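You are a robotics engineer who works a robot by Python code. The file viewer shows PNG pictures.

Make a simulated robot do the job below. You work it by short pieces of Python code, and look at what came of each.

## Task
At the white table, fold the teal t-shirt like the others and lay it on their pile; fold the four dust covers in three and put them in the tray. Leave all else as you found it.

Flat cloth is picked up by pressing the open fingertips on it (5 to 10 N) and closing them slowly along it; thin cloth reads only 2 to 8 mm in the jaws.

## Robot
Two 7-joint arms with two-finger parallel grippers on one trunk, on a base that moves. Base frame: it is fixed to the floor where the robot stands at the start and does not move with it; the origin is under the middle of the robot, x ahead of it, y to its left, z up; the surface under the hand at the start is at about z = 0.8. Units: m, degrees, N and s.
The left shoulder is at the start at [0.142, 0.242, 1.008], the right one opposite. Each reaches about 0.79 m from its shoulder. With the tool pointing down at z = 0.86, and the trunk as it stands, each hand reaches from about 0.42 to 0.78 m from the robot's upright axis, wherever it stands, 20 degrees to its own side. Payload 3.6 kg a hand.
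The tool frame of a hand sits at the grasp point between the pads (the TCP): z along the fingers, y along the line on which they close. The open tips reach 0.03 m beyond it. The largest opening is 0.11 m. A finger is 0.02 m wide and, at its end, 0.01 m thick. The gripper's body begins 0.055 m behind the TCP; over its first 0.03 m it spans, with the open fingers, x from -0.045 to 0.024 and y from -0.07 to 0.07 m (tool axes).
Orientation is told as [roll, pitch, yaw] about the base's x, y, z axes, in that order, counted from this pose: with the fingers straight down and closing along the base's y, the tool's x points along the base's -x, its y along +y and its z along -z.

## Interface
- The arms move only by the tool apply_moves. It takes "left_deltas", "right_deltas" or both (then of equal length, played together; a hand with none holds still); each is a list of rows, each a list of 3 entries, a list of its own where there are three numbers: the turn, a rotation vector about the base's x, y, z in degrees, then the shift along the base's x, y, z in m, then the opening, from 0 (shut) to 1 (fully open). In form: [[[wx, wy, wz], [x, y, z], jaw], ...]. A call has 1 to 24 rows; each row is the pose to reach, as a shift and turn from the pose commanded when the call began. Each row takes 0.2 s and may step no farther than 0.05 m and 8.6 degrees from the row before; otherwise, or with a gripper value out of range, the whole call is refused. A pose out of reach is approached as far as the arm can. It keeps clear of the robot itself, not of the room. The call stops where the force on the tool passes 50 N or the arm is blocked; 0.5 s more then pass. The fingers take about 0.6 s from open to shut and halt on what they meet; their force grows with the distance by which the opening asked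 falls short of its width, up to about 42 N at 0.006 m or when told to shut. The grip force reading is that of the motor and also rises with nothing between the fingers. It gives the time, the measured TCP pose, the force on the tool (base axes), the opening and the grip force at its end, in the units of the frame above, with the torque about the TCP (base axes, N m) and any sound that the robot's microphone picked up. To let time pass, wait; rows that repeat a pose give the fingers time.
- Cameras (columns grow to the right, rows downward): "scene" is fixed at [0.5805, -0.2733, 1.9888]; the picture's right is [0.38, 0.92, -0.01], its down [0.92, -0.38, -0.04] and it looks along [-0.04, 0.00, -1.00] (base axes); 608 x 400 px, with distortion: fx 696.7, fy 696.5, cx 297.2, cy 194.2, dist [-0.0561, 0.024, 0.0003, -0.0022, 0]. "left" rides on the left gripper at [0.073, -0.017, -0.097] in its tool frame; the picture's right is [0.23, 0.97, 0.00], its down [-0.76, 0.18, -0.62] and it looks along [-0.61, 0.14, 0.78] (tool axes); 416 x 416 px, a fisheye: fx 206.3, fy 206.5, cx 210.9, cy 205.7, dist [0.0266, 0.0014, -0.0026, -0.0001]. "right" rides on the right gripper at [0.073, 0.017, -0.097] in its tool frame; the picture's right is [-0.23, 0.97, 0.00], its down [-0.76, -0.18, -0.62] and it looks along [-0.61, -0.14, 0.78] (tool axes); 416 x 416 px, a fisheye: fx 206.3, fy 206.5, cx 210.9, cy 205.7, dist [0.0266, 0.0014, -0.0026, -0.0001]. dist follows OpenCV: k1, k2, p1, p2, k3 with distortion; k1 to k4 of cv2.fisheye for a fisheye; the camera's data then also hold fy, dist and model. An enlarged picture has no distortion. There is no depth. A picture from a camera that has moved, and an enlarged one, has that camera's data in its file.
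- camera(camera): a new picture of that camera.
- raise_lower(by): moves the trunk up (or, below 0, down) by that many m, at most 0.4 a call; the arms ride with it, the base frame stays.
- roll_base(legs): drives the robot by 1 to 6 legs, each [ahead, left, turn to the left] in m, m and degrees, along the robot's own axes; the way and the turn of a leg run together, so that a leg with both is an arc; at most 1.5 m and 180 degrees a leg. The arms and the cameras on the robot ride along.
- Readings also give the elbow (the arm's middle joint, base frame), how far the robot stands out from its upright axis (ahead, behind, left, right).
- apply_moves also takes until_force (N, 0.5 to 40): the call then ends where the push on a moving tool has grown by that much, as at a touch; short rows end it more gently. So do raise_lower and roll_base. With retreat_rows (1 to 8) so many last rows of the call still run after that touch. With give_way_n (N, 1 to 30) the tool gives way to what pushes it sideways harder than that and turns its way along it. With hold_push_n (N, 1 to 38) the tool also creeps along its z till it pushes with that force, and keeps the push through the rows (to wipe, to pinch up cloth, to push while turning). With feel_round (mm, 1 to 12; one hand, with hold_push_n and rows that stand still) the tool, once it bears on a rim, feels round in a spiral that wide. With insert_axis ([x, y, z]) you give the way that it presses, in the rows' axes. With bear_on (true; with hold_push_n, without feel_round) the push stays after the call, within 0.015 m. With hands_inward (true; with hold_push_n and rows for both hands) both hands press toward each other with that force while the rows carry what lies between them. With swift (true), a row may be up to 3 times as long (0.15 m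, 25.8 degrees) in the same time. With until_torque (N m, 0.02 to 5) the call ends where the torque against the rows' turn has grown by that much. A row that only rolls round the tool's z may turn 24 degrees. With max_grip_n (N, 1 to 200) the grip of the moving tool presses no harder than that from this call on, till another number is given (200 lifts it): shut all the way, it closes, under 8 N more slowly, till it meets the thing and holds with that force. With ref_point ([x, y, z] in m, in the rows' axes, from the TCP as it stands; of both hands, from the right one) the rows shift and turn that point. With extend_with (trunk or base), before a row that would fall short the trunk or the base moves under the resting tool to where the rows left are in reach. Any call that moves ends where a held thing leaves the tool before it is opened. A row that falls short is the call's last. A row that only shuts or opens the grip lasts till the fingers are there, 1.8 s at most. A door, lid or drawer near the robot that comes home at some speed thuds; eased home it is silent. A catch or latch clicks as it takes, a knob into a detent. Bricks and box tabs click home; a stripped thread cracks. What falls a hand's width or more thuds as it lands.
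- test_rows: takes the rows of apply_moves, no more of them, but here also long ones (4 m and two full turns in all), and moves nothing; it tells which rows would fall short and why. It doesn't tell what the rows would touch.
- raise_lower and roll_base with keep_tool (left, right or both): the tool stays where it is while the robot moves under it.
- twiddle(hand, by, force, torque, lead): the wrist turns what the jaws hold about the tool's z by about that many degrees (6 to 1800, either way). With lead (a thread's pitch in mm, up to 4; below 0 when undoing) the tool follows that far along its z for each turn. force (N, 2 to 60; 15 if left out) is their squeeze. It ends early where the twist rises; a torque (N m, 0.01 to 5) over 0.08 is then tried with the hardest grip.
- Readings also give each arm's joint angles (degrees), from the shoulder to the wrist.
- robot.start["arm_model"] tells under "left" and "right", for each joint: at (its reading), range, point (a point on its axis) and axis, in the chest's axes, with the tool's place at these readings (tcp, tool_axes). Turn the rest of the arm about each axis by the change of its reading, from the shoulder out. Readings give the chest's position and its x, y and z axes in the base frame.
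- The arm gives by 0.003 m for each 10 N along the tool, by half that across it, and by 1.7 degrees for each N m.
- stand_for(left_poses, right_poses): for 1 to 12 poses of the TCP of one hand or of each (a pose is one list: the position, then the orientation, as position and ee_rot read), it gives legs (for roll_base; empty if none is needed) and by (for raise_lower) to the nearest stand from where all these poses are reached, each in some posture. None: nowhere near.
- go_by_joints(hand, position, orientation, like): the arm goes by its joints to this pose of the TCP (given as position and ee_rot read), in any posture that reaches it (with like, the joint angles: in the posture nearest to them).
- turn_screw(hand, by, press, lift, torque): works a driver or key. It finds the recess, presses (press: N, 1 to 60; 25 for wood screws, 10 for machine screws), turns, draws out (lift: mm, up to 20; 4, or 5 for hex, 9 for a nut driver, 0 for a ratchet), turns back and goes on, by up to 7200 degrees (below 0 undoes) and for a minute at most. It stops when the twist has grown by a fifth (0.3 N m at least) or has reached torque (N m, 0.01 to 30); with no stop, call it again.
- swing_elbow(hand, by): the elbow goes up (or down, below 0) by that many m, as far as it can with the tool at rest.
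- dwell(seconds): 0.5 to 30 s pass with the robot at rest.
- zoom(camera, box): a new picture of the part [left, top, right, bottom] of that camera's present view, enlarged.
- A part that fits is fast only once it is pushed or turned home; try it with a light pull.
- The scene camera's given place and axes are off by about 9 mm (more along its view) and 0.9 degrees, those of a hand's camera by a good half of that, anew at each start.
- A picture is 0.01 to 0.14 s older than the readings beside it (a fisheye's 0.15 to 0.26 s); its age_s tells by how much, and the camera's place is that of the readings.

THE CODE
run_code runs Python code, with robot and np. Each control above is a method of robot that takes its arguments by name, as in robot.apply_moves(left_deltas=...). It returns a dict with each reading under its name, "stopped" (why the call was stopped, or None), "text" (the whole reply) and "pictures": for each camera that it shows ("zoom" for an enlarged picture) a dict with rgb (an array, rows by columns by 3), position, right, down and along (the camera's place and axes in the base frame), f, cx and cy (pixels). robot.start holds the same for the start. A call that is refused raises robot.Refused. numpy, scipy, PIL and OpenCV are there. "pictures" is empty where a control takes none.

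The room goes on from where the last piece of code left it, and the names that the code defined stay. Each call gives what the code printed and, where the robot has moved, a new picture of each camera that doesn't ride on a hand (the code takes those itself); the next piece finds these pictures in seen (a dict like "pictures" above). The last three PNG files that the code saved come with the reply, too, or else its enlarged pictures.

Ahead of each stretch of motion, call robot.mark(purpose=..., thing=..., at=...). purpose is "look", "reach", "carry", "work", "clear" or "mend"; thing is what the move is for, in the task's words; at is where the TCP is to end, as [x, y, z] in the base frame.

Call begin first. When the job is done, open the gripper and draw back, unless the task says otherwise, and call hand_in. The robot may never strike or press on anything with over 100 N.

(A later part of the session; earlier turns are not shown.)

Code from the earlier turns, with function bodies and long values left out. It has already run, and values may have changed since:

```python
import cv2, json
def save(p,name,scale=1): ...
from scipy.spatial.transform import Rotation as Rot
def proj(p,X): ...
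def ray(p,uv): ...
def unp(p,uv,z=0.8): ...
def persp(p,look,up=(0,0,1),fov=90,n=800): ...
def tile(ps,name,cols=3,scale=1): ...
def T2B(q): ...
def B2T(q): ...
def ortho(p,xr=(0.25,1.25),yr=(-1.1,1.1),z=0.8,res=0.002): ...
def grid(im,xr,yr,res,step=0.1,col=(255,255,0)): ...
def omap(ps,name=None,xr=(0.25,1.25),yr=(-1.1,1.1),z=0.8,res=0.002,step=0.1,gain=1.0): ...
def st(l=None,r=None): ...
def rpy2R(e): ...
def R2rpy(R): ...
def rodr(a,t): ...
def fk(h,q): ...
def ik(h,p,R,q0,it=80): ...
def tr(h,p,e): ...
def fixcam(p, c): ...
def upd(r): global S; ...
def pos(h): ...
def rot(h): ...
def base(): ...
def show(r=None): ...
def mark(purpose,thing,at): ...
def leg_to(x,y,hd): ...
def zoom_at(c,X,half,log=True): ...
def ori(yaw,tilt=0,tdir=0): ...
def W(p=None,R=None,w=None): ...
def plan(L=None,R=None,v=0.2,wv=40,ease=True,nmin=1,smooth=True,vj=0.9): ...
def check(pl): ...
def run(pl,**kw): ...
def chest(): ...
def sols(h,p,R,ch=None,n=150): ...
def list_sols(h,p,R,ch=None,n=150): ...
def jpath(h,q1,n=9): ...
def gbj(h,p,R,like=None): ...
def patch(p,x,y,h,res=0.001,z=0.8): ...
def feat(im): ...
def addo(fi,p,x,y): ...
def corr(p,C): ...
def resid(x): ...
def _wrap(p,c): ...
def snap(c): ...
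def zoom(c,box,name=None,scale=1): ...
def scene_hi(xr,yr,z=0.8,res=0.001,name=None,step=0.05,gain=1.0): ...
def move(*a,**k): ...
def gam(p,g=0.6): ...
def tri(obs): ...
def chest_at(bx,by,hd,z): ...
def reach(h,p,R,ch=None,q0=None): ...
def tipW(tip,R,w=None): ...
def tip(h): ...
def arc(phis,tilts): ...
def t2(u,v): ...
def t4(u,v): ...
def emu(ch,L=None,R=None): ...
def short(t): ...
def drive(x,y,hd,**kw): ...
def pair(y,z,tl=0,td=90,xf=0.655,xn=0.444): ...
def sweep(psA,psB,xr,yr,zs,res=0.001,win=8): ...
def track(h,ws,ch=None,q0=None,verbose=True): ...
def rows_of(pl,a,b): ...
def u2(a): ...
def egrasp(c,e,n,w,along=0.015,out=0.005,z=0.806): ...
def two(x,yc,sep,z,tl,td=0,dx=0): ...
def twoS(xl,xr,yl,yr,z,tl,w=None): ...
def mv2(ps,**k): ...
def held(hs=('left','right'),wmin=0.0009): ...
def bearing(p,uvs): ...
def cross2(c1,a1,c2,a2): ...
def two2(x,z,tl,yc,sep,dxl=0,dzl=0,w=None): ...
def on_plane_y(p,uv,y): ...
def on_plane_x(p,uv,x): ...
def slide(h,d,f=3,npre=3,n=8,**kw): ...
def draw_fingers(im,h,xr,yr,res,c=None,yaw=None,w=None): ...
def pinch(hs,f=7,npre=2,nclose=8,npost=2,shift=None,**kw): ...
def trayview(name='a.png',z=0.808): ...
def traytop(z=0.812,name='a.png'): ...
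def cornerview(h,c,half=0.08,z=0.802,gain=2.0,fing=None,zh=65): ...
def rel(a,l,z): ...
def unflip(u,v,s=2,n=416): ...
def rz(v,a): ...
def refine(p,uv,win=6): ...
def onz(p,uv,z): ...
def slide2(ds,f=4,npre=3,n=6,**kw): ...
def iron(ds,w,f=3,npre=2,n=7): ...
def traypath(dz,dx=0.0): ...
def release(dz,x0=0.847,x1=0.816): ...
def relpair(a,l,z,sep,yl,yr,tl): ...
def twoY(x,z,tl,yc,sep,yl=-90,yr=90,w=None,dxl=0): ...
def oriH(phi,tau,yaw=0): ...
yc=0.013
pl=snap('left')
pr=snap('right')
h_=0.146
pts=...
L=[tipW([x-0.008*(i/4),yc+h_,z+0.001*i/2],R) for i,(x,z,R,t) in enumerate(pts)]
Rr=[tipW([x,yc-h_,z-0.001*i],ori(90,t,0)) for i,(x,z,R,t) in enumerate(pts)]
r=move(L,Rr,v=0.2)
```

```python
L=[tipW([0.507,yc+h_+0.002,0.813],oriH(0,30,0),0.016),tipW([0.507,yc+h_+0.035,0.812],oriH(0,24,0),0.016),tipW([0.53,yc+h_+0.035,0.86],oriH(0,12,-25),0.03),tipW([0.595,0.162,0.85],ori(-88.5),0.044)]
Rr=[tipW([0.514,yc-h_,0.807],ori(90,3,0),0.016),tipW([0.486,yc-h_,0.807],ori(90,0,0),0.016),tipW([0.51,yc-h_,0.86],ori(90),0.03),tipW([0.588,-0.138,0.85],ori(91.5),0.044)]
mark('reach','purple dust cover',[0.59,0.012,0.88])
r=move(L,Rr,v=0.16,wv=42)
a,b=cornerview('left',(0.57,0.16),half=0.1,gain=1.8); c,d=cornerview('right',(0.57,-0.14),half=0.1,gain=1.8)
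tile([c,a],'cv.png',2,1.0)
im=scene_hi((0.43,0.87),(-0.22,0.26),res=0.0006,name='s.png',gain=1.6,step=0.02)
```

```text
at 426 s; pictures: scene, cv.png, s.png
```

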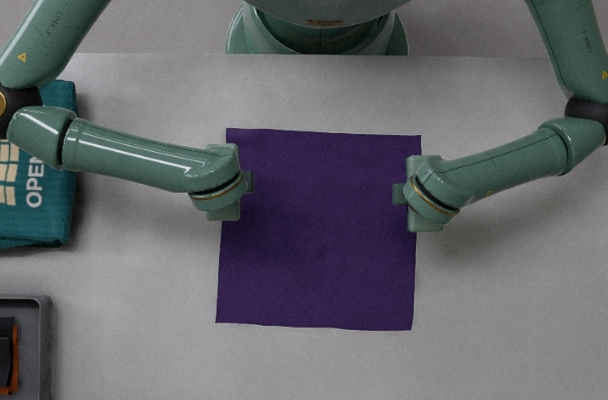

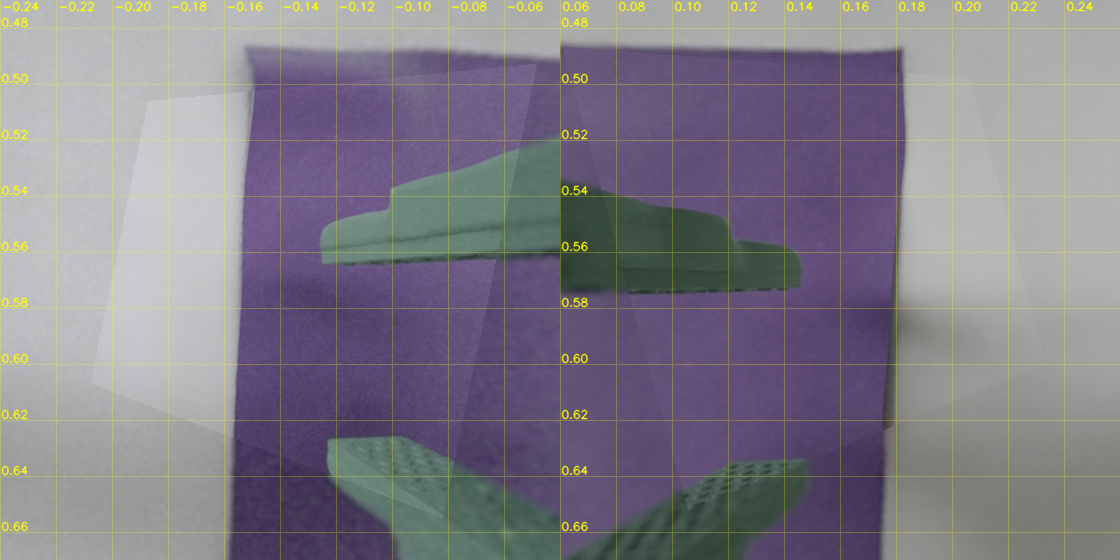

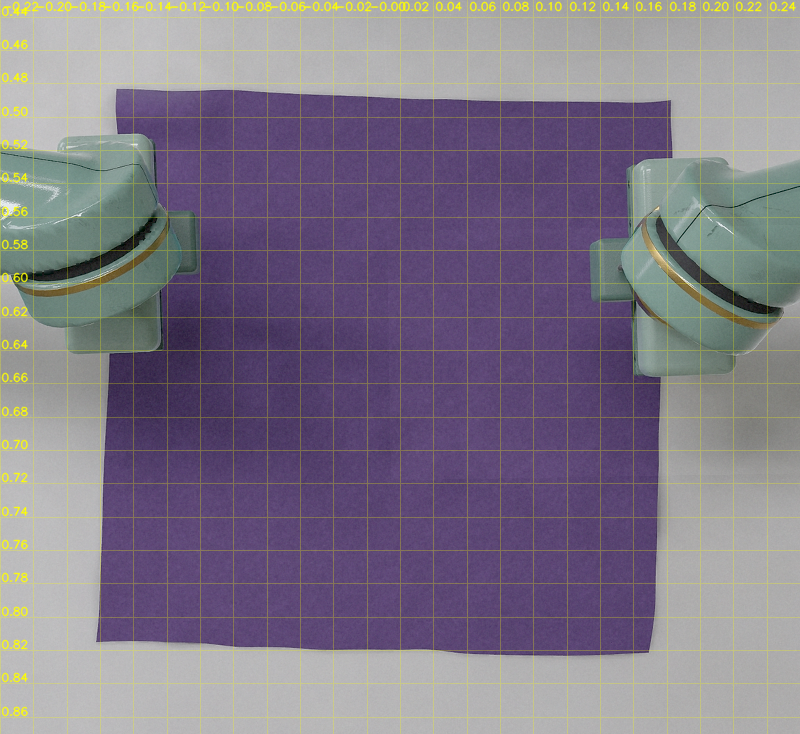

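```python
gl=np.array([0.596,0.1615,0.806]); gr=np.array([0.593,-0.1395,0.806])
move([tipW(gl+[0,0,0.018],ori(-91),0.044),tipW(gl,ori(-91),0.044)],[tipW(gr+[0,0,0.018],ori(89),0.044),tipW(gr,ori(89),0.044)],v=0.1)
mark('work','purple dust cover',gl+[0,0,0.025])
r=pinch(['left','right'],f=7); show(r); held()
sp=0.301
mark('carry','purple dust cover',[0.734,-0.083,1.14])
r=mv2([two2(0.605,0.87,0,0.008,sp),two2(0.70,1.0,2,-0.04,sp),two2(0.736,1.11,3,-0.083,sp)],v=0.2); held()
save(np.hstack([gam(zoom_at('left',tip('left')-[0,0,0.15],70),0.55),gam(zoom_at('right',tip('right')-[0,0,0.15],70),0.55)]),'h.png')
save(gam(zoom_at('scene',[0.736,-0.083,1.05],100),0.6),'zs.png')
```

```text
left [0.5955 0.1615 0.8318] [  0.2  -0.1 -91.3] w 0.0025 g 11.3 F [-0.7 -0.6  5.1] q [  60   32  -57  113  112 -139   27] elb [0.46 0.4  0.94]
right [ 0.5929 -0.1394  0.8326] [-0.6 -0.2 89.3] w 0.0028 g 7.2 F [-0.6 -0.1  6.8] q [  88   41  -91  115  107 -102   17] elb [ 0.49 -0.41  1.06]
base [0.146 0.015 0.   ] chest [0.222 0.015 1.124] pitch 12.1 travel [-0.238, 0.525] out [0.51, 0.29, 0.46, 0.48] t 434.6
at 439 s; pictures: scene, h.png, zs.png
```

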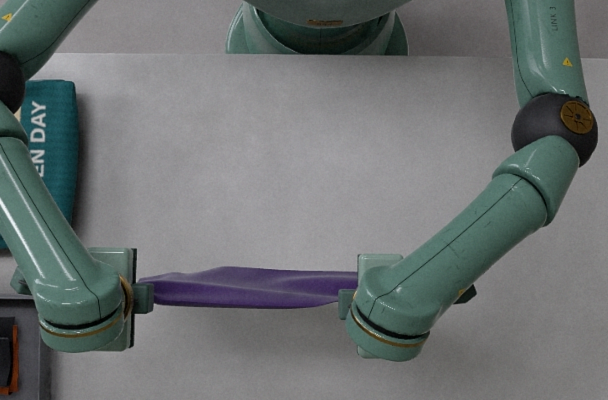

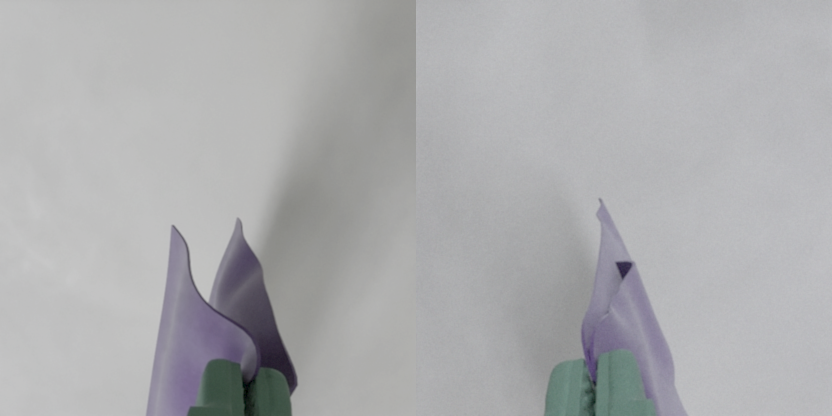

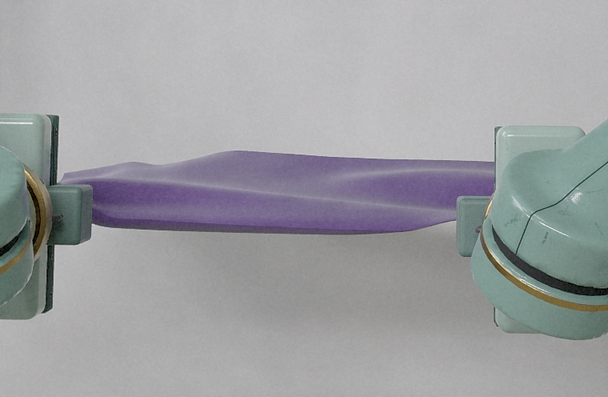

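```python
mark('carry','purple dust cover',[0.792,-0.668,1.14])
r=drive(0.206,-0.582,0); held(); show(r)
print(tip('left'),tip('right'))
traytop(0.822)
T3={'l':zoom_at('left',[0.87,-0.52,0.82],40),'r':zoom_at('right',[0.87,-0.82,0.82],40)}
save(np.hstack([cv2.resize(gam(T3[k],0.5),None,fx=1.8,fy=1.8,interpolation=cv2.INTER_CUBIC) for k in 'rl']),'h.png')
```

```text
left [ 0.7927 -0.5454  1.1367] [  2.6   0.2 -90.3] w 0.0025 g 11.7 F [ 0.1 -1.  -0.3] q [ 119    6  -77   55  149 -143   17] elb [ 0.6  -0.35  1.22]
right [ 0.7911 -0.8471  1.1359] [-2.5  0.2 89.5] w 0.0028 g 7.2 F [ 0.1  0.6 -0.3] q [ 125   34  -89   70  153 -137    0] elb [ 0.55 -0.99  1.23]
base [ 0.202 -0.596  0.   ] chest [ 0.281 -0.596  1.124] pitch 12.1 travel [-0.238, 0.525] out [0.64, 0.28, 0.32, 0.46] t 442.6
[ 0.79401385 -0.5453486   1.10673107] [ 0.79236435 -0.84717069  1.10592874]
at 444 s; pictures: scene, a.png, h.png
```

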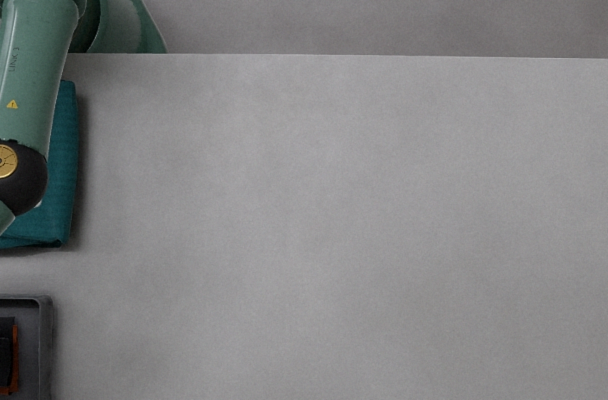

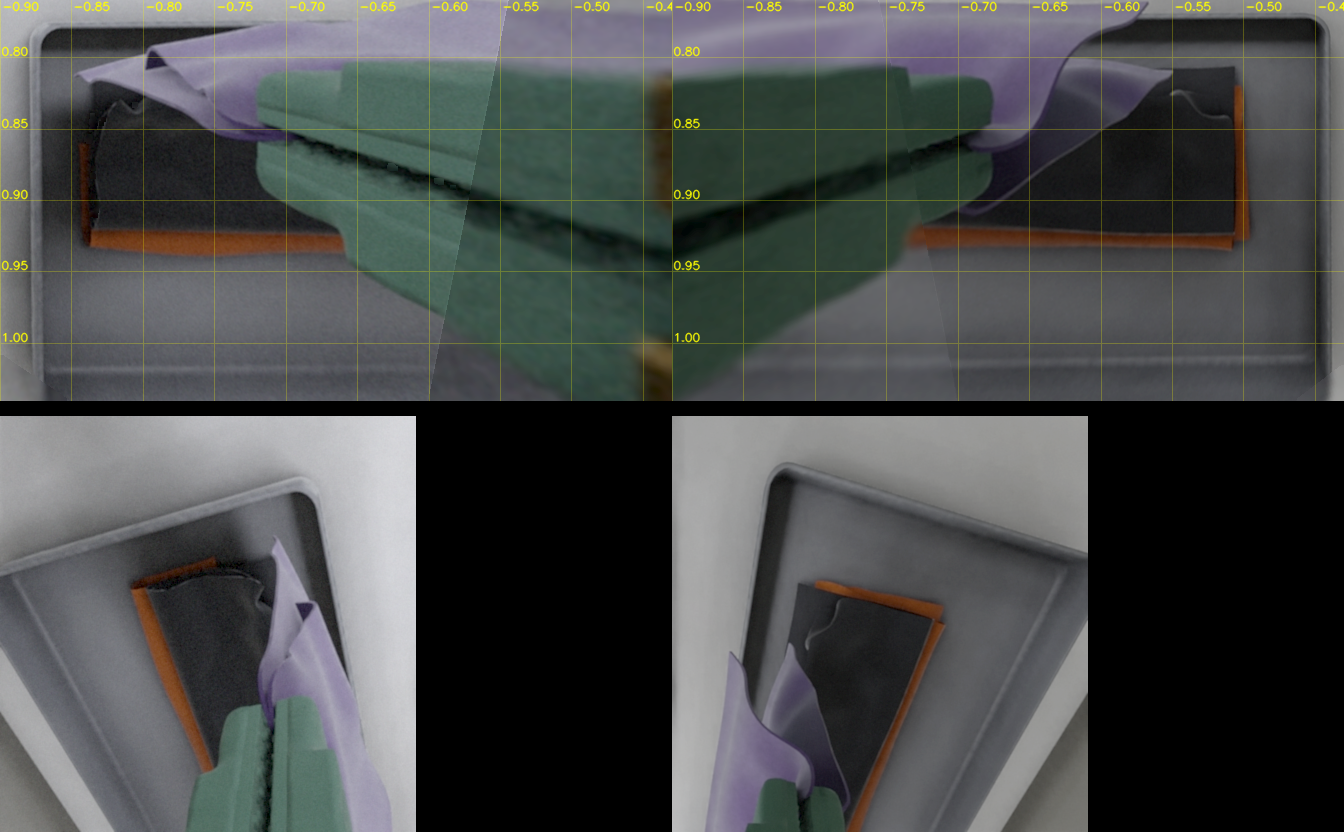

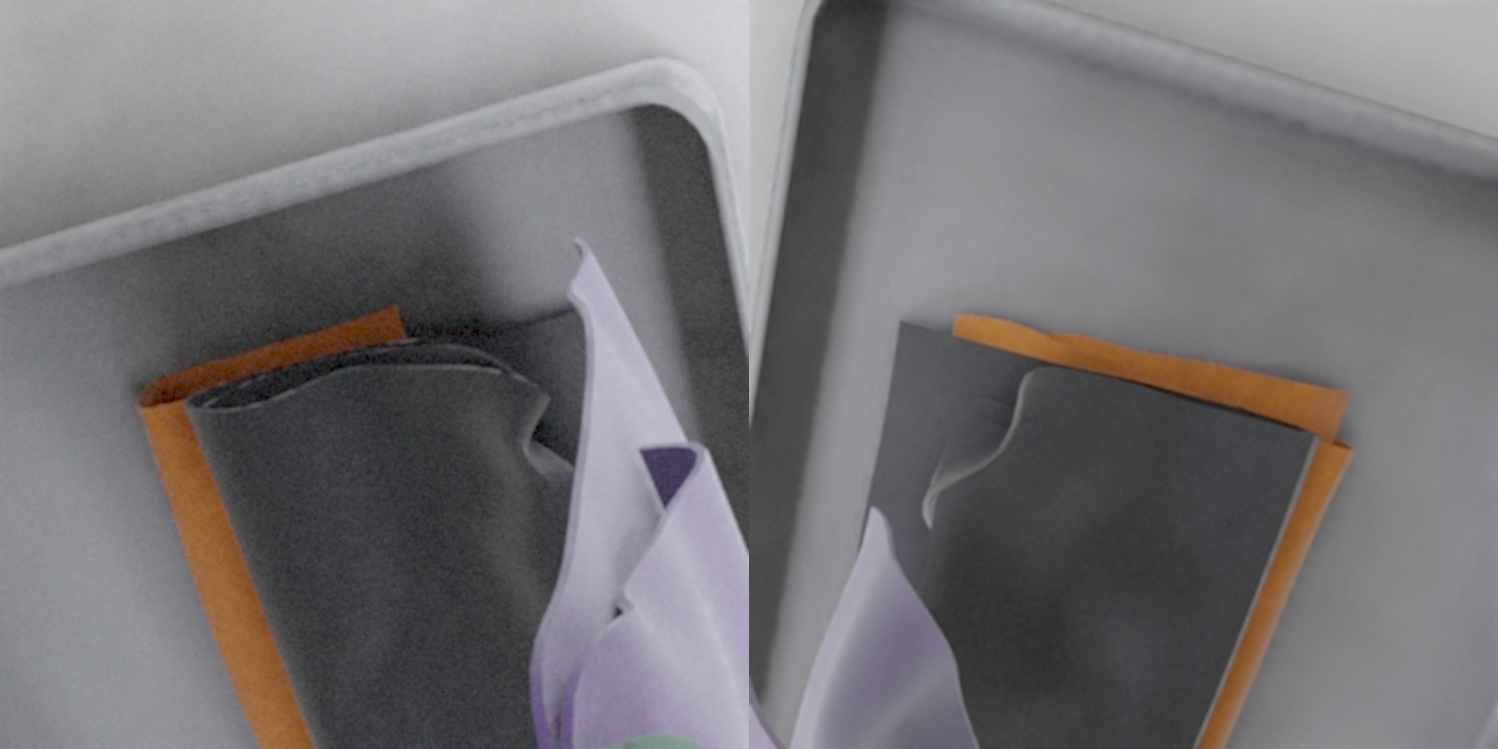

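```python
yc=-0.671; sp=0.304
def traypath(dz):
    return [two2(x,z+dz,tl,yc,sp) for x,z,tl in [(0.815,1.036,3),(0.834,1.012,5),(0.891,0.962,14),(0.962,0.897,27),(0.912,0.884,24),(0.872,0.852,20),(0.852,0.822,18)]]
seq=traypath(0.017)
mark('work','purple dust cover',[0.843,yc,0.868])
r=mv2(seq,v=0.14); held(); show(r)
trayview(z=0.826)
zr=zoom_at('right',[0.89,-0.825,0.835],55); zl=zoom_at('left',[0.89,-0.508,0.835],55)
save(np.hstack([cv2.resize(gam(z_,0.5),None,fx=2,fy=2,interpolation=cv2.INTER_CUBIC) for z_ in (zr,zl)]),'h.png')
```

```text
left [ 0.8418 -0.5176  0.8676] [ 17.9   0.  -90. ] w 0.0025 g 10.8 F [-0.1 -0.4  0.4] q [  83   15  -73   74   87 -103   -3] elb [ 0.59 -0.3   1.03]
right [ 0.8421 -0.8214  0.8685] [-17.9   0.3  89.8] w 0.0028 g 7.1 F [-0.2  0.4  0. ] q [ 88  37 -82  82  93 -91 -17] elb [ 0.56 -1.    1.06]
base [ 0.202 -0.596  0.   ] chest [ 0.28  -0.594  1.125] pitch 12.1 travel [-0.238, 0.525] out [0.68, 0.28, 0.37, 0.48] t 447.5
at 448 s; pictures: scene, a.png, h.png
```

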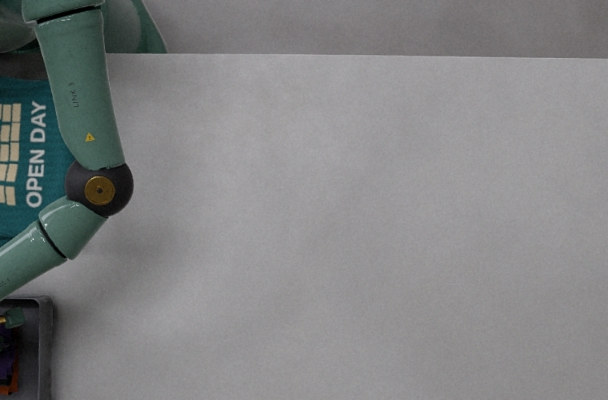

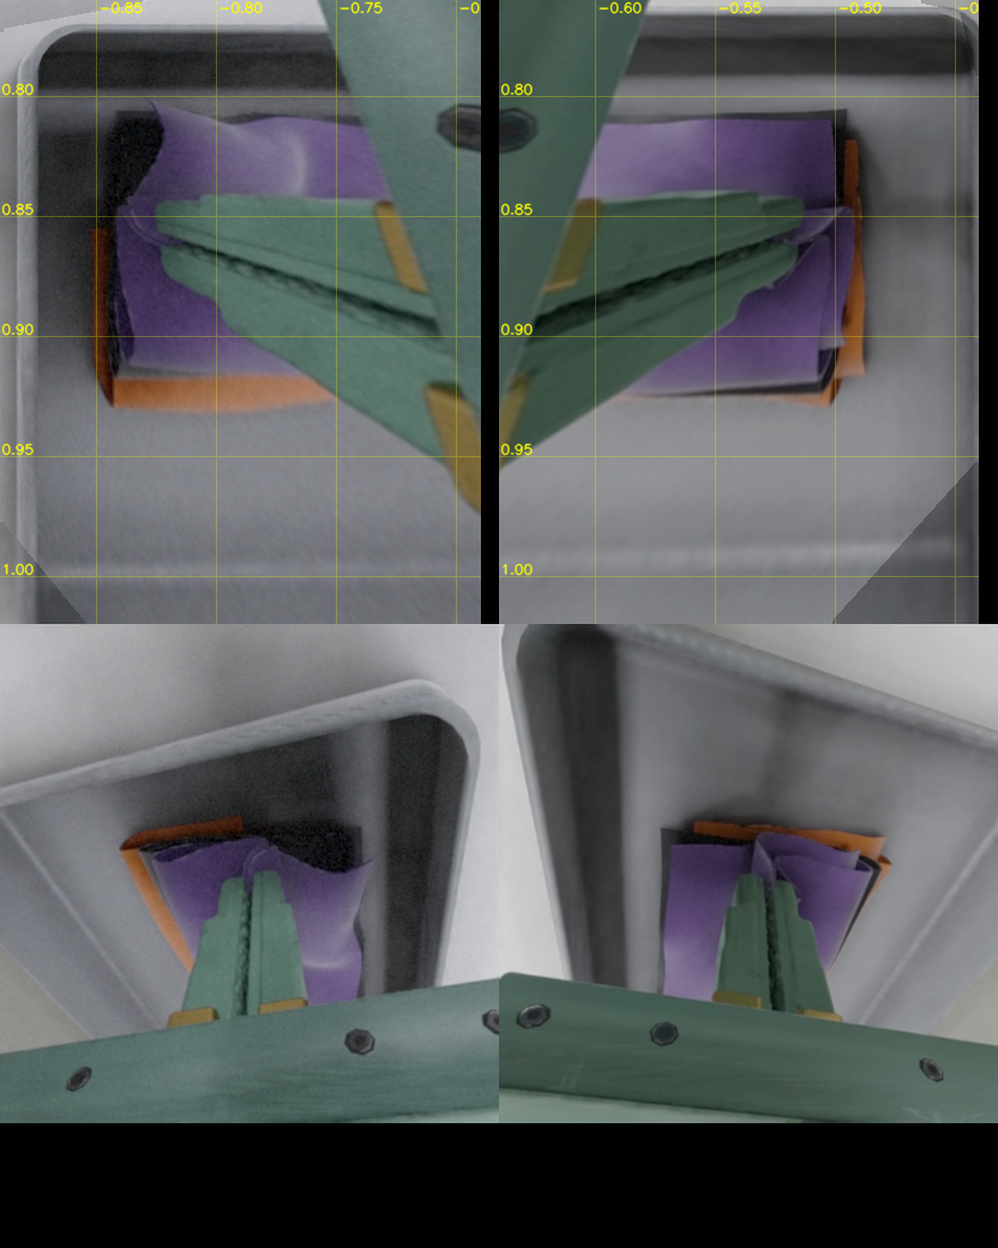

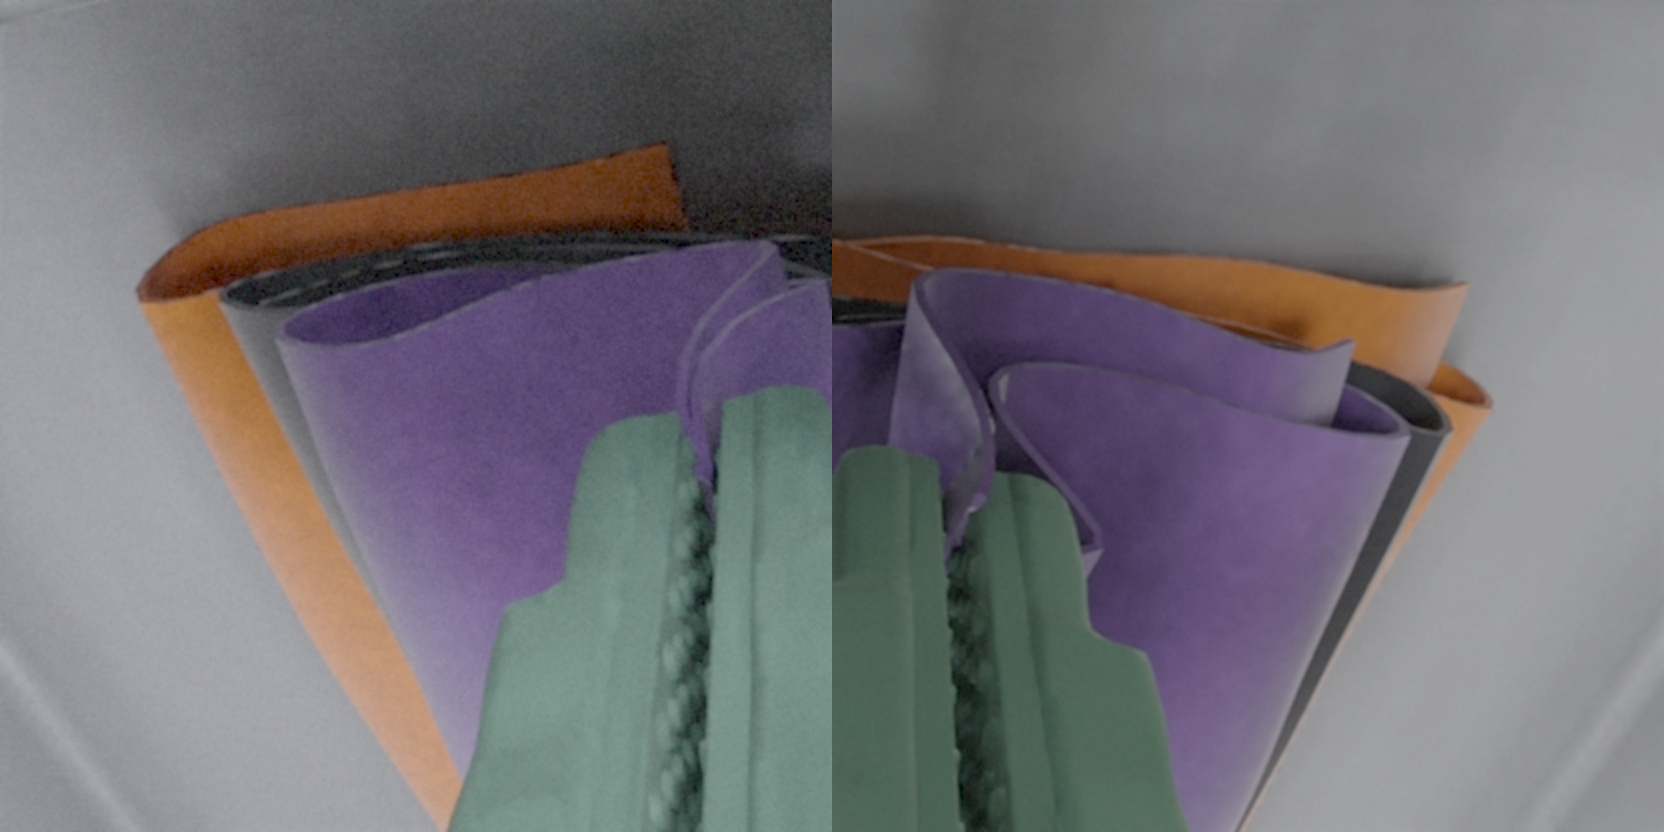

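```python
zr=zoom_at('right',[0.828,-0.815,0.83],48); zl=zoom_at('left',[0.828,-0.53,0.83],48)
save(np.hstack([cv2.resize(gam(z_,0.45),None,fx=2,fy=2,interpolation=cv2.INTER_CUBIC) for z_ in (zr,zl)]),'h.png')
zr2=zoom_at('right',[0.828,-0.76,0.83],70)
save(cv2.resize(gam(zr2,0.45),None,fx=2,fy=2,interpolation=cv2.INTER_CUBIC),'z.png')
```

```text
at 448 s; pictures: h.png, z.png
```

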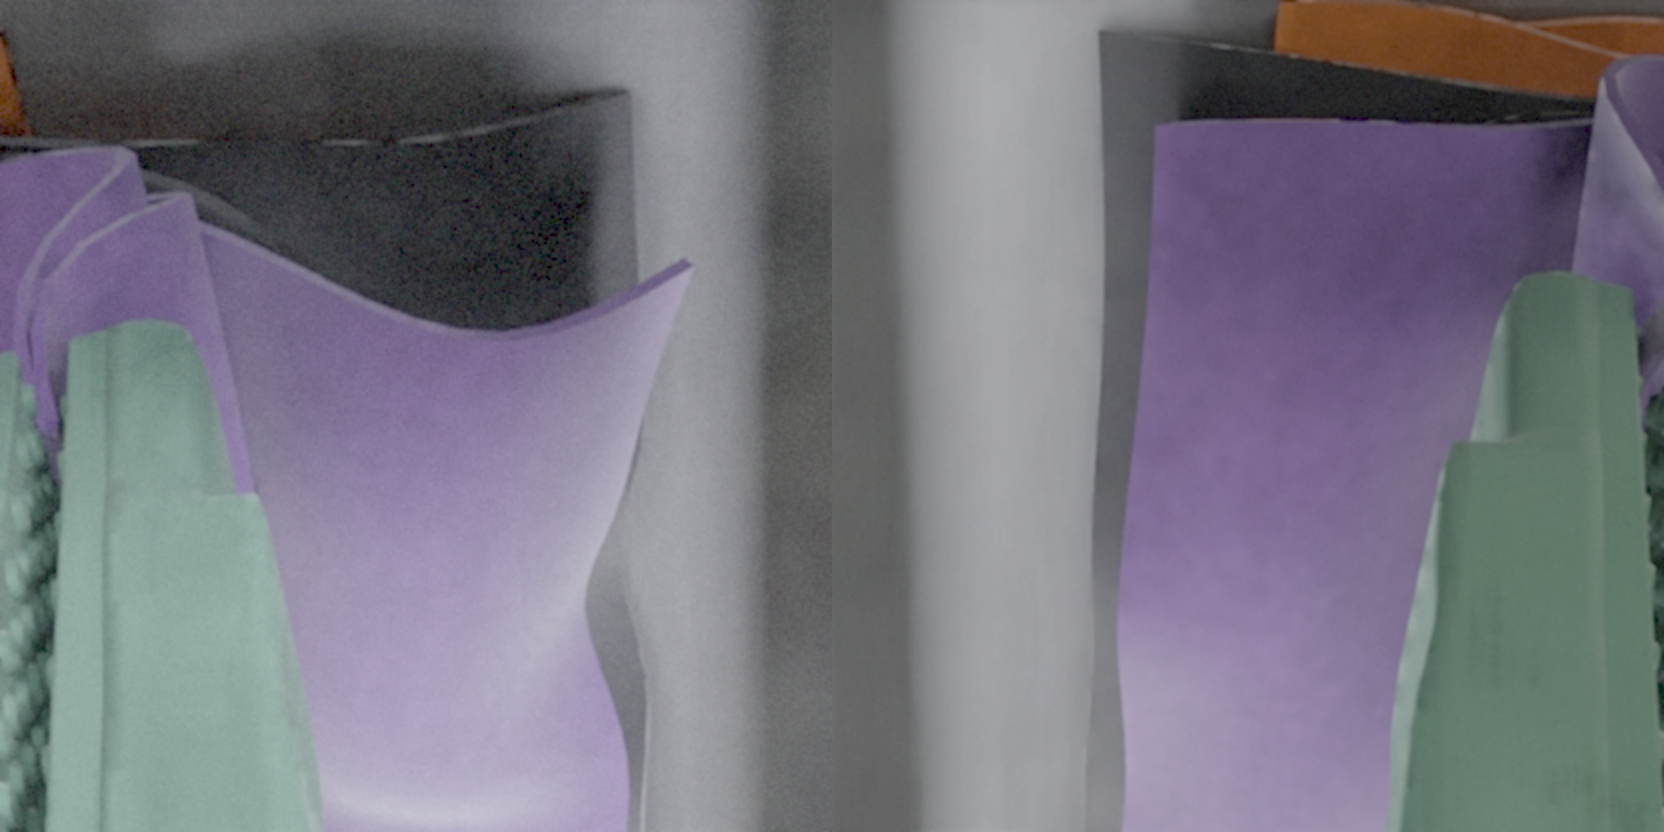

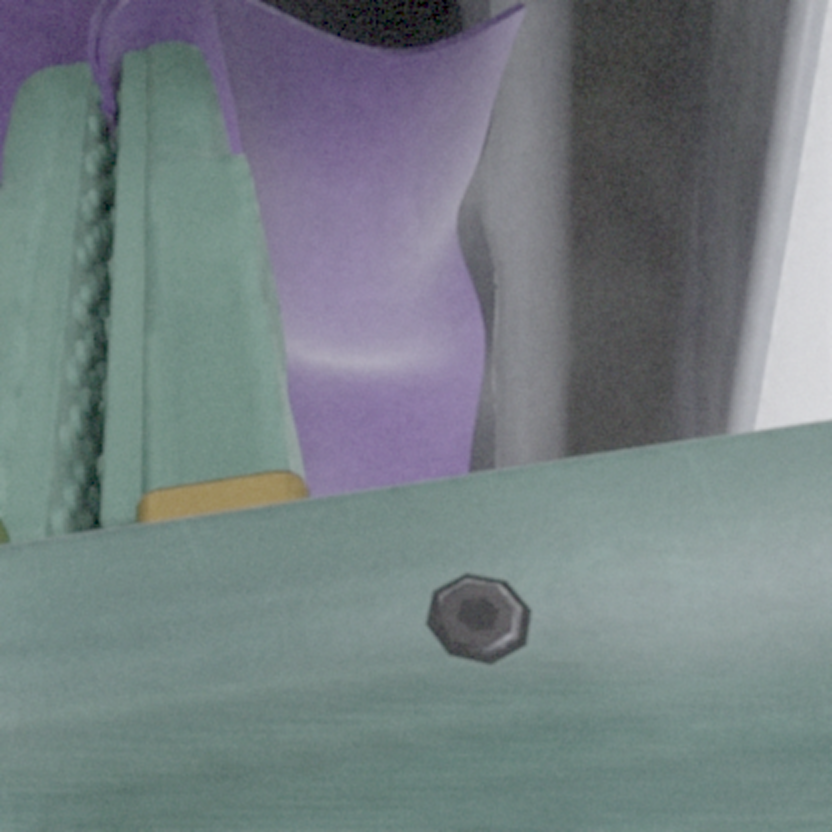

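```python
dz=0.017
seq=[two2(0.831,0.824+dz,12,yc,sp),two2(0.831,0.823+dz,10,yc,sp,w=0.016),two2(0.809,0.823+dz,0,yc,sp),two2(0.815,0.885+dz,2,yc,sp+0.02,w=0.03),two2(0.83,0.98,5,yc,sp+0.05,w=0.044)]
mark('clear','purple dust cover',[0.83,yc,1.01])
r=mv2(seq,v=0.12); show(r)
traytop(0.832)
zr=zoom_at('right',[0.87,-0.81,0.83],48); zl=zoom_at('left',[0.87,-0.52,0.83],48)
save(np.hstack([cv2.resize(gam(z_,0.5),None,fx=1.8,fy=1.8,interpolation=cv2.INTER_CUBIC) for z_ in (zr,zl)]),'h.png')
```

```text
left [ 0.8278 -0.4938  1.0101] [  4.9  -0.1 -90. ] w 0.0425 g 0.0 F [ 0.   0.  -0.2] q [ 101   15  -72   66  124 -129    5] elb [ 0.61 -0.3   1.12]
right [ 0.827  -0.8476  1.0094] [-5.  -0.4 90.4] w 0.0446 g 0.1 F [-0.1 -0.4 -0.2] q [ 106   36  -82   73  128 -119  -13] elb [ 0.57 -1.    1.14]
base [ 0.202 -0.596  0.   ] chest [ 0.28  -0.594  1.125] pitch 12.1 travel [-0.238, 0.525] out [0.68, 0.28, 0.37, 0.47] t 450.3
at 450 s; pictures: scene, a.png, h.png
```

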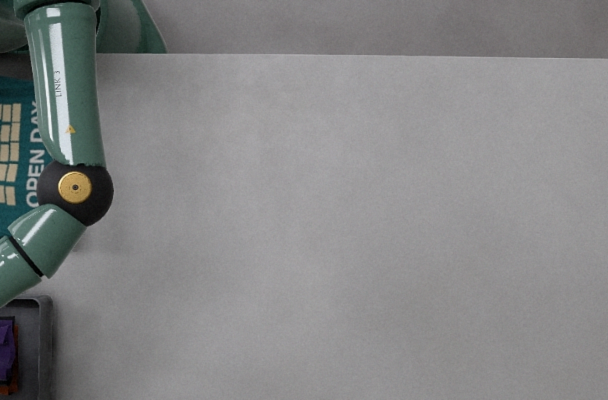

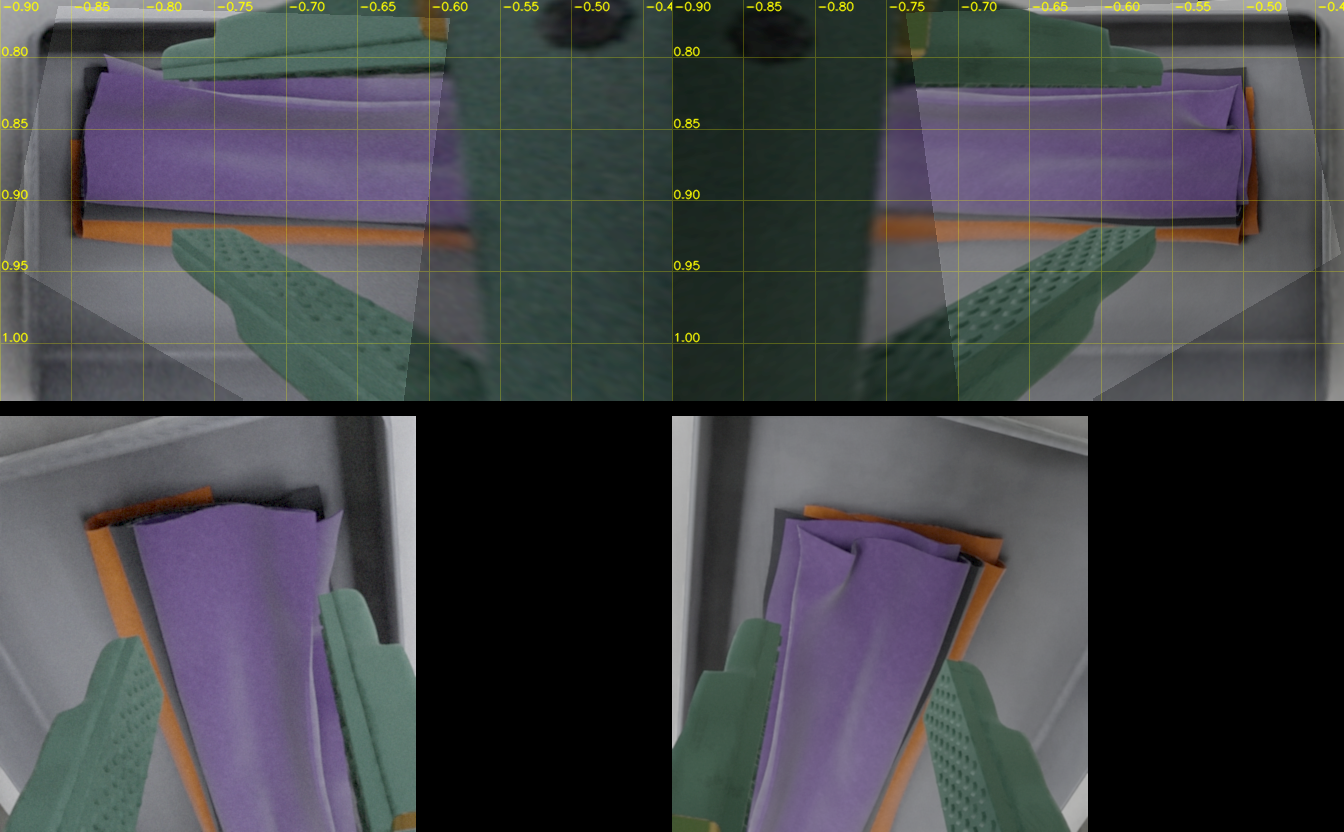

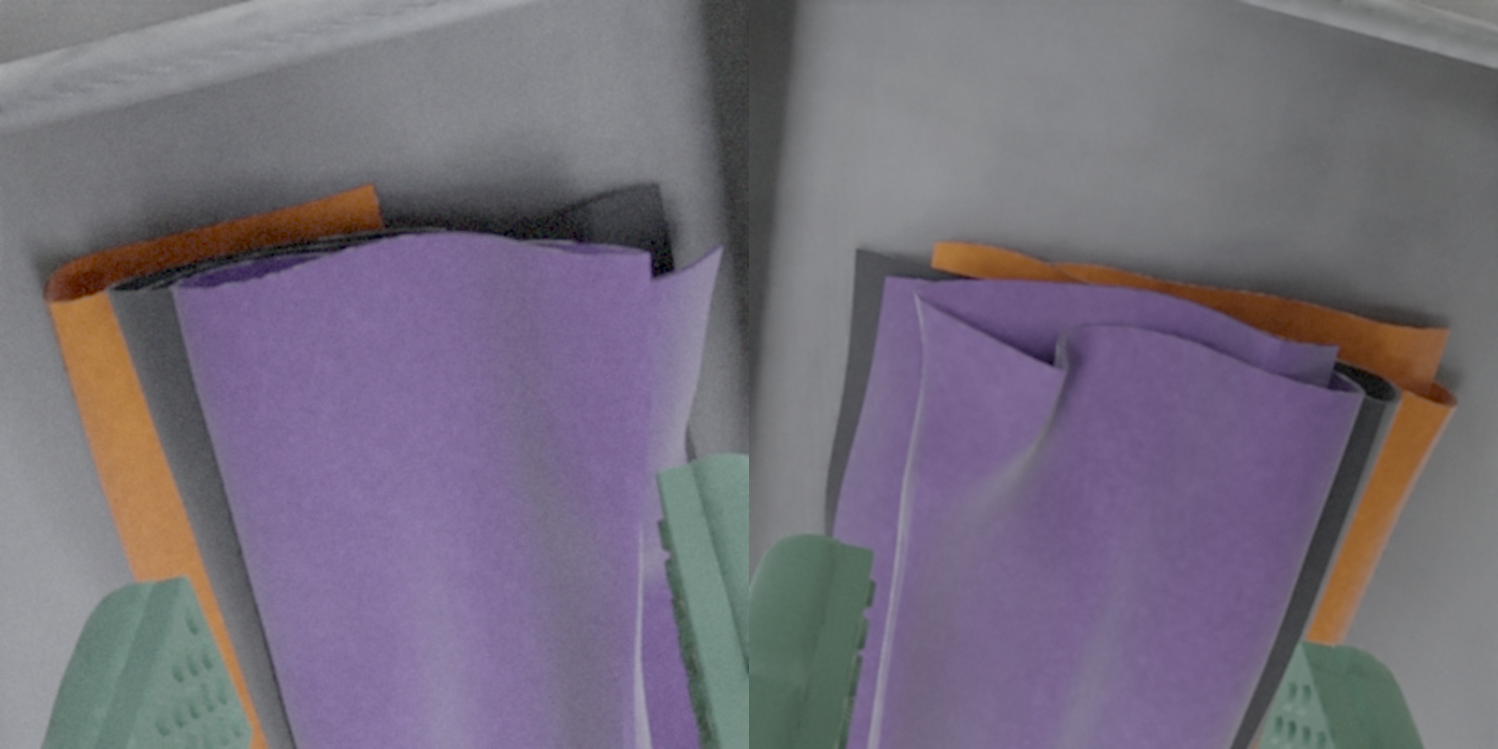

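```python
zs=zoom('scene',[0,305,72,400])
save(cv2.resize(gam(zs,0.45),None,fx=2,fy=2,interpolation=cv2.INTER_CUBIC),'zs.png'); print(zs['rgb'].shape)
a=zoom_at('right',[0.86,-0.68,0.835],50); b=zoom_at('left',[0.86,-0.66,0.835],50)
save(np.hstack([cv2.resize(gam(z_,0.5),None,fx=1.8,fy=1.8,interpolation=cv2.INTER_CUBIC) for z_ in (a,b)]),'h.png')
```

```text
(397, 608, 3)
at 450 s; pictures: zs.png, h.png
```

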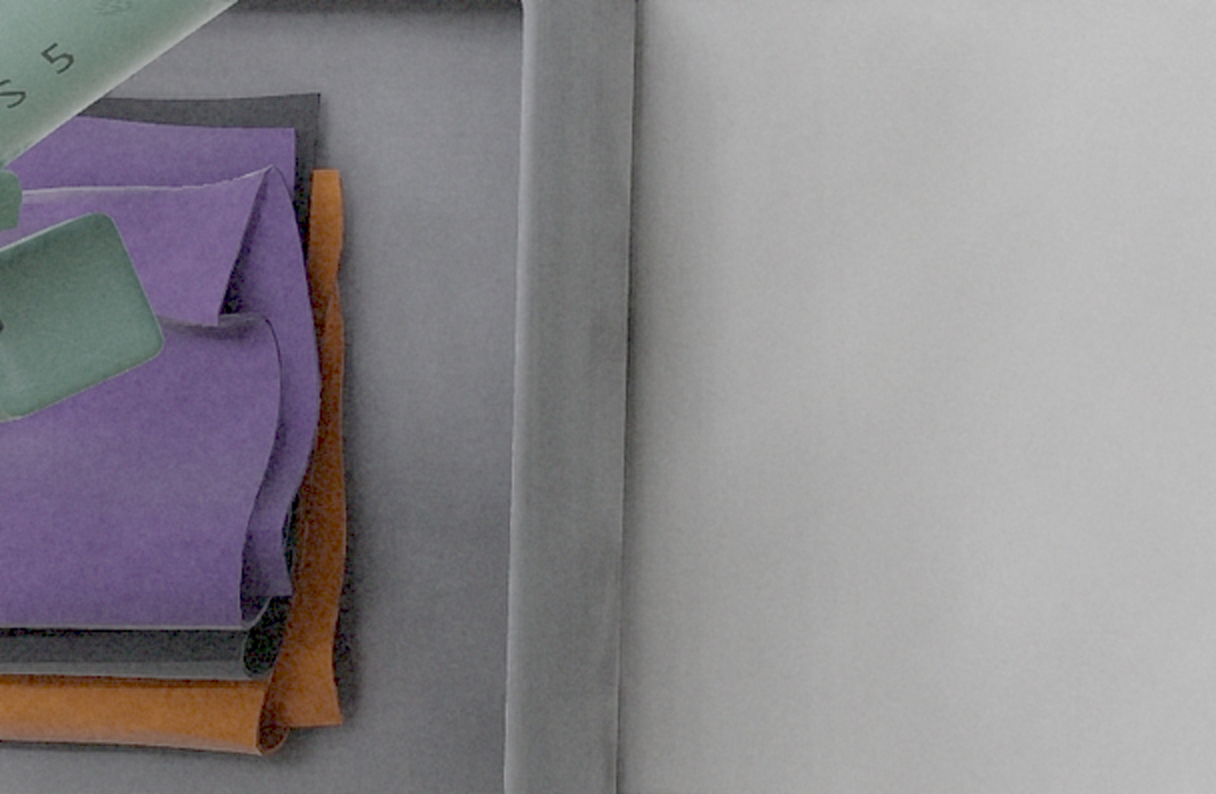

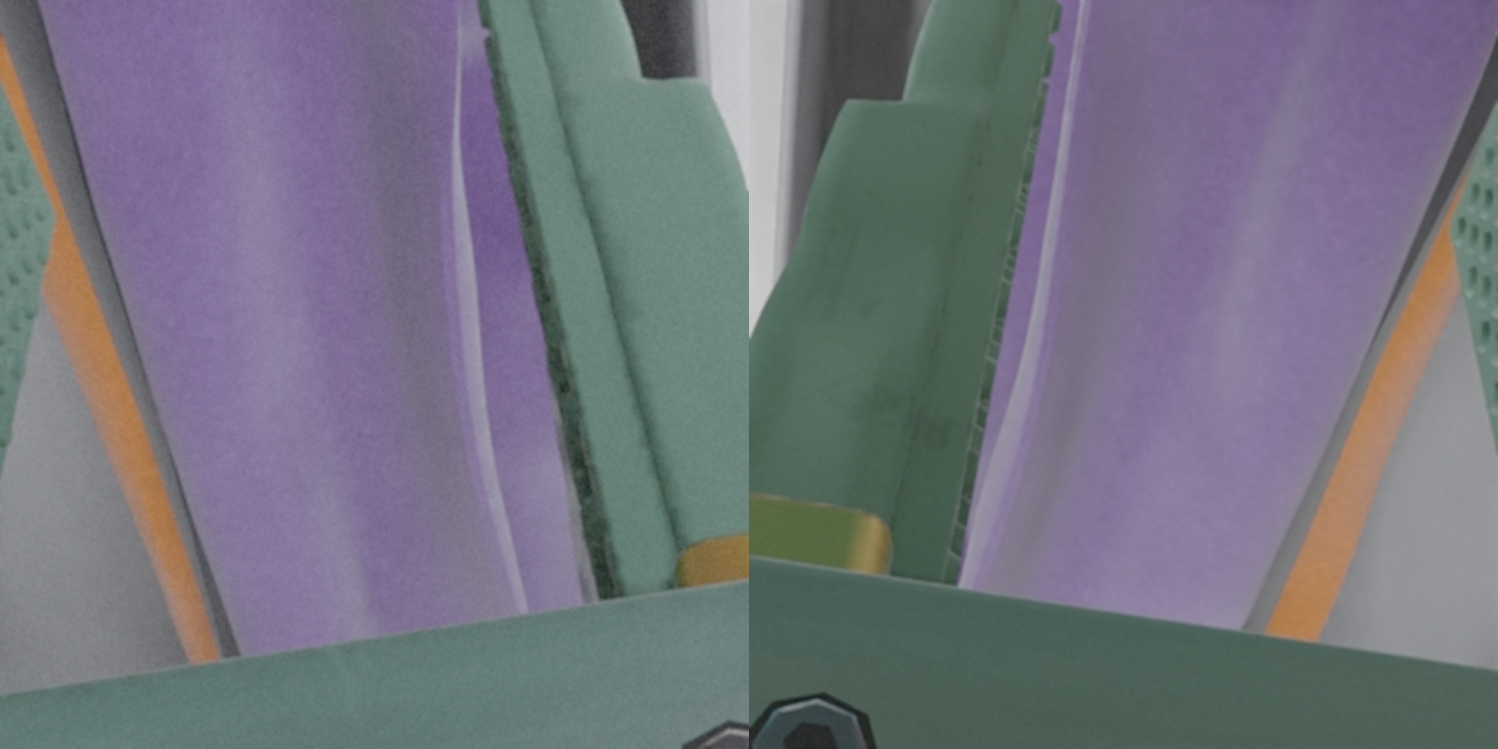

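```python
for nm,us,ul in [('far fold top',(241,615),(1352,393)),('crest tip',(272,166),(918,294)),('zfold',(217,324),(1062,372)),('grey corner',(320,94),(857,250)),('purple corner',(295,128),(886,277)),('flap corner',(290,596),(1337,346)),('orange flap corner',(342,724),(1447,327)),('orange corner',(339,170),(936,243))]:
    print(nm,tri([(zs,(us[0]/2,us[1]/2)),(zl,((ul[0]-749)/1.8,ul[1]/1.8))]))
```

```text
far fold top (array([ 0.9122, -0.5078,  0.8237]), [0.0003, 0.0003])
crest tip (array([ 0.8217, -0.5077,  0.8172]), [0.0015, 0.0015])
zfold (array([ 0.8562, -0.5223,  0.8049]), [0.0011, 0.0011])
grey corner (array([ 0.8095, -0.5067,  0.7984]), [0.002, 0.002])
purple corner (array([ 0.816 , -0.5097,  0.8026]), [0.0018, 0.0018])
flap corner (array([ 0.9112, -0.5036,  0.8094]), [0.0002, 0.0002])
orange flap corner (array([ 0.9415, -0.4994,  0.7916]), [0.0002, 0.0002])
orange corner (array([ 0.8259, -0.504 ,  0.7928]), [0.0018, 0.0018])
at 450 s; pictures: none, as the robot has not moved
```

```python
yc2=-0.668; s2=0.125
seq=[two2(0.86,0.88,4,yc2,s2+0.03,w=0.005),two2(0.862,0.832,3,yc2,s2,w=0.0),two2(0.835,0.828,2,yc2,s2),two2(0.811,0.826,0,yc2,s2),two2(0.812,0.88,1,yc2,s2+0.03,w=0.015),two2(0.80,0.98,3,-0.62,0.30,w=0.044)]
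mv2(seq,dry=True)
mark('work','purple dust cover',[0.811,yc2,0.856])
r=mv2(seq,v=0.14,until_force=None) if False else mv2(seq,v=0.14); show(r)
traytop(0.83)
a=zoom_at('right',[0.86,-0.70,0.835],55); b=zoom_at('left',[0.86,-0.60,0.835],55)
save(np.hstack([cv2.resize(gam(z_,0.5),None,fx=1.8,fy=1.8,interpolation=cv2.INTER_CUBIC) for z_ in (a,b)]),'h.png')
```

```text
13 rows: every row is in reach
Traceback (most recent call last):
  File "code154", line 6, in <module>
    r=mv2(seq,v=0.14,until_force=None) if False else mv2(seq,v=0.14); show(r)
                                                     ~~~^^^^^^^^^^^^
  File "code68", line 5, in mv2
    def mv2(ps,**k): return move([p[0] for p in ps],[p[1] for p in ps],**k)
                            ~~~~^^^^^^^^^^^^^^^^^^^^^^^^^^^^^^^^^^^^^^^^^^^
  File "code18", line 6, in move
    with contextlib.redirect_stdout(f): r=_move(*a,**k)
                                          ~~~~~^^^^^^^^
  File "code12", line 60, in move
    if 'every row is in reach' not in t: raise RuntimeError(t)
                                         ^^^^^^^^^^^^^^^^^^^^^
RuntimeError: left hand would fall short: row 8 (row 8: the arm is stretched; short by 0.009 m and 0.0 degrees; another posture of the arm reaches the last pose; with extend_with the robot looks for a place from which the rows are in reach)
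at 450 s; pictures: scene
```

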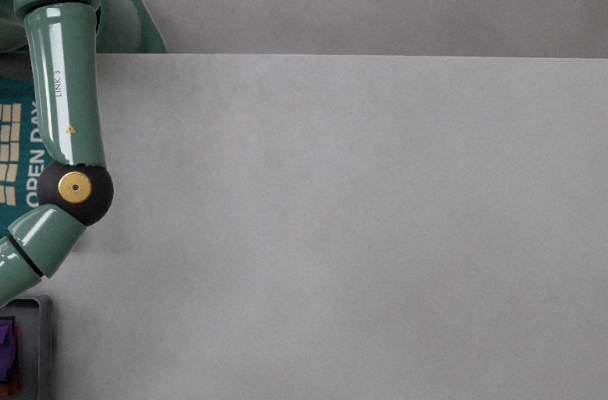

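```python
yc2=-0.665
seq=[two2(0.856,0.88,8,yc2,s2+0.03,w=0.005),two2(0.859,0.833,8,yc2,s2,w=0.0),two2(0.835,0.829,5,yc2,s2),two2(0.811,0.826,1,yc2,s2),two2(0.812,0.88,1,yc2,s2+0.03,w=0.015),two2(0.80,0.98,3,-0.64,0.32,w=0.044)]
r=mv2(seq,v=0.14); show(r)
traytop(0.83)
a=zoom_at('right',[0.86,-0.73,0.835],55); b=zoom_at('left',[0.86,-0.57,0.835],55)
save(np.hstack([cv2.resize(gam(z_,0.5),None,fx=1.8,fy=1.8,interpolation=cv2.INTER_CUBIC) for z_ in (a,b)]),'h.png')
```

```text
left [ 0.798  -0.4795  1.0098] [  3.1  -0.2 -90. ] w 0.045 g 0.0 F [-0.3 -0.6  0. ] q [ 101   21  -73   76  130 -130   11] elb [ 0.6  -0.27  1.12]
right [ 0.7988 -0.8005  1.0101] [-3.2  0.  89.8] w 0.0443 g 0.2 F [-0.3  0.4  0.2] q [ 108   34  -85   80  132 -120   -3] elb [ 0.57 -0.99  1.15]
base [ 0.202 -0.596  0.   ] chest [ 0.28  -0.594  1.125] pitch 12.1 travel [-0.238, 0.525] out [0.65, 0.28, 0.4, 0.46] t 454.5
at 454 s; pictures: scene, a.png, h.png
```

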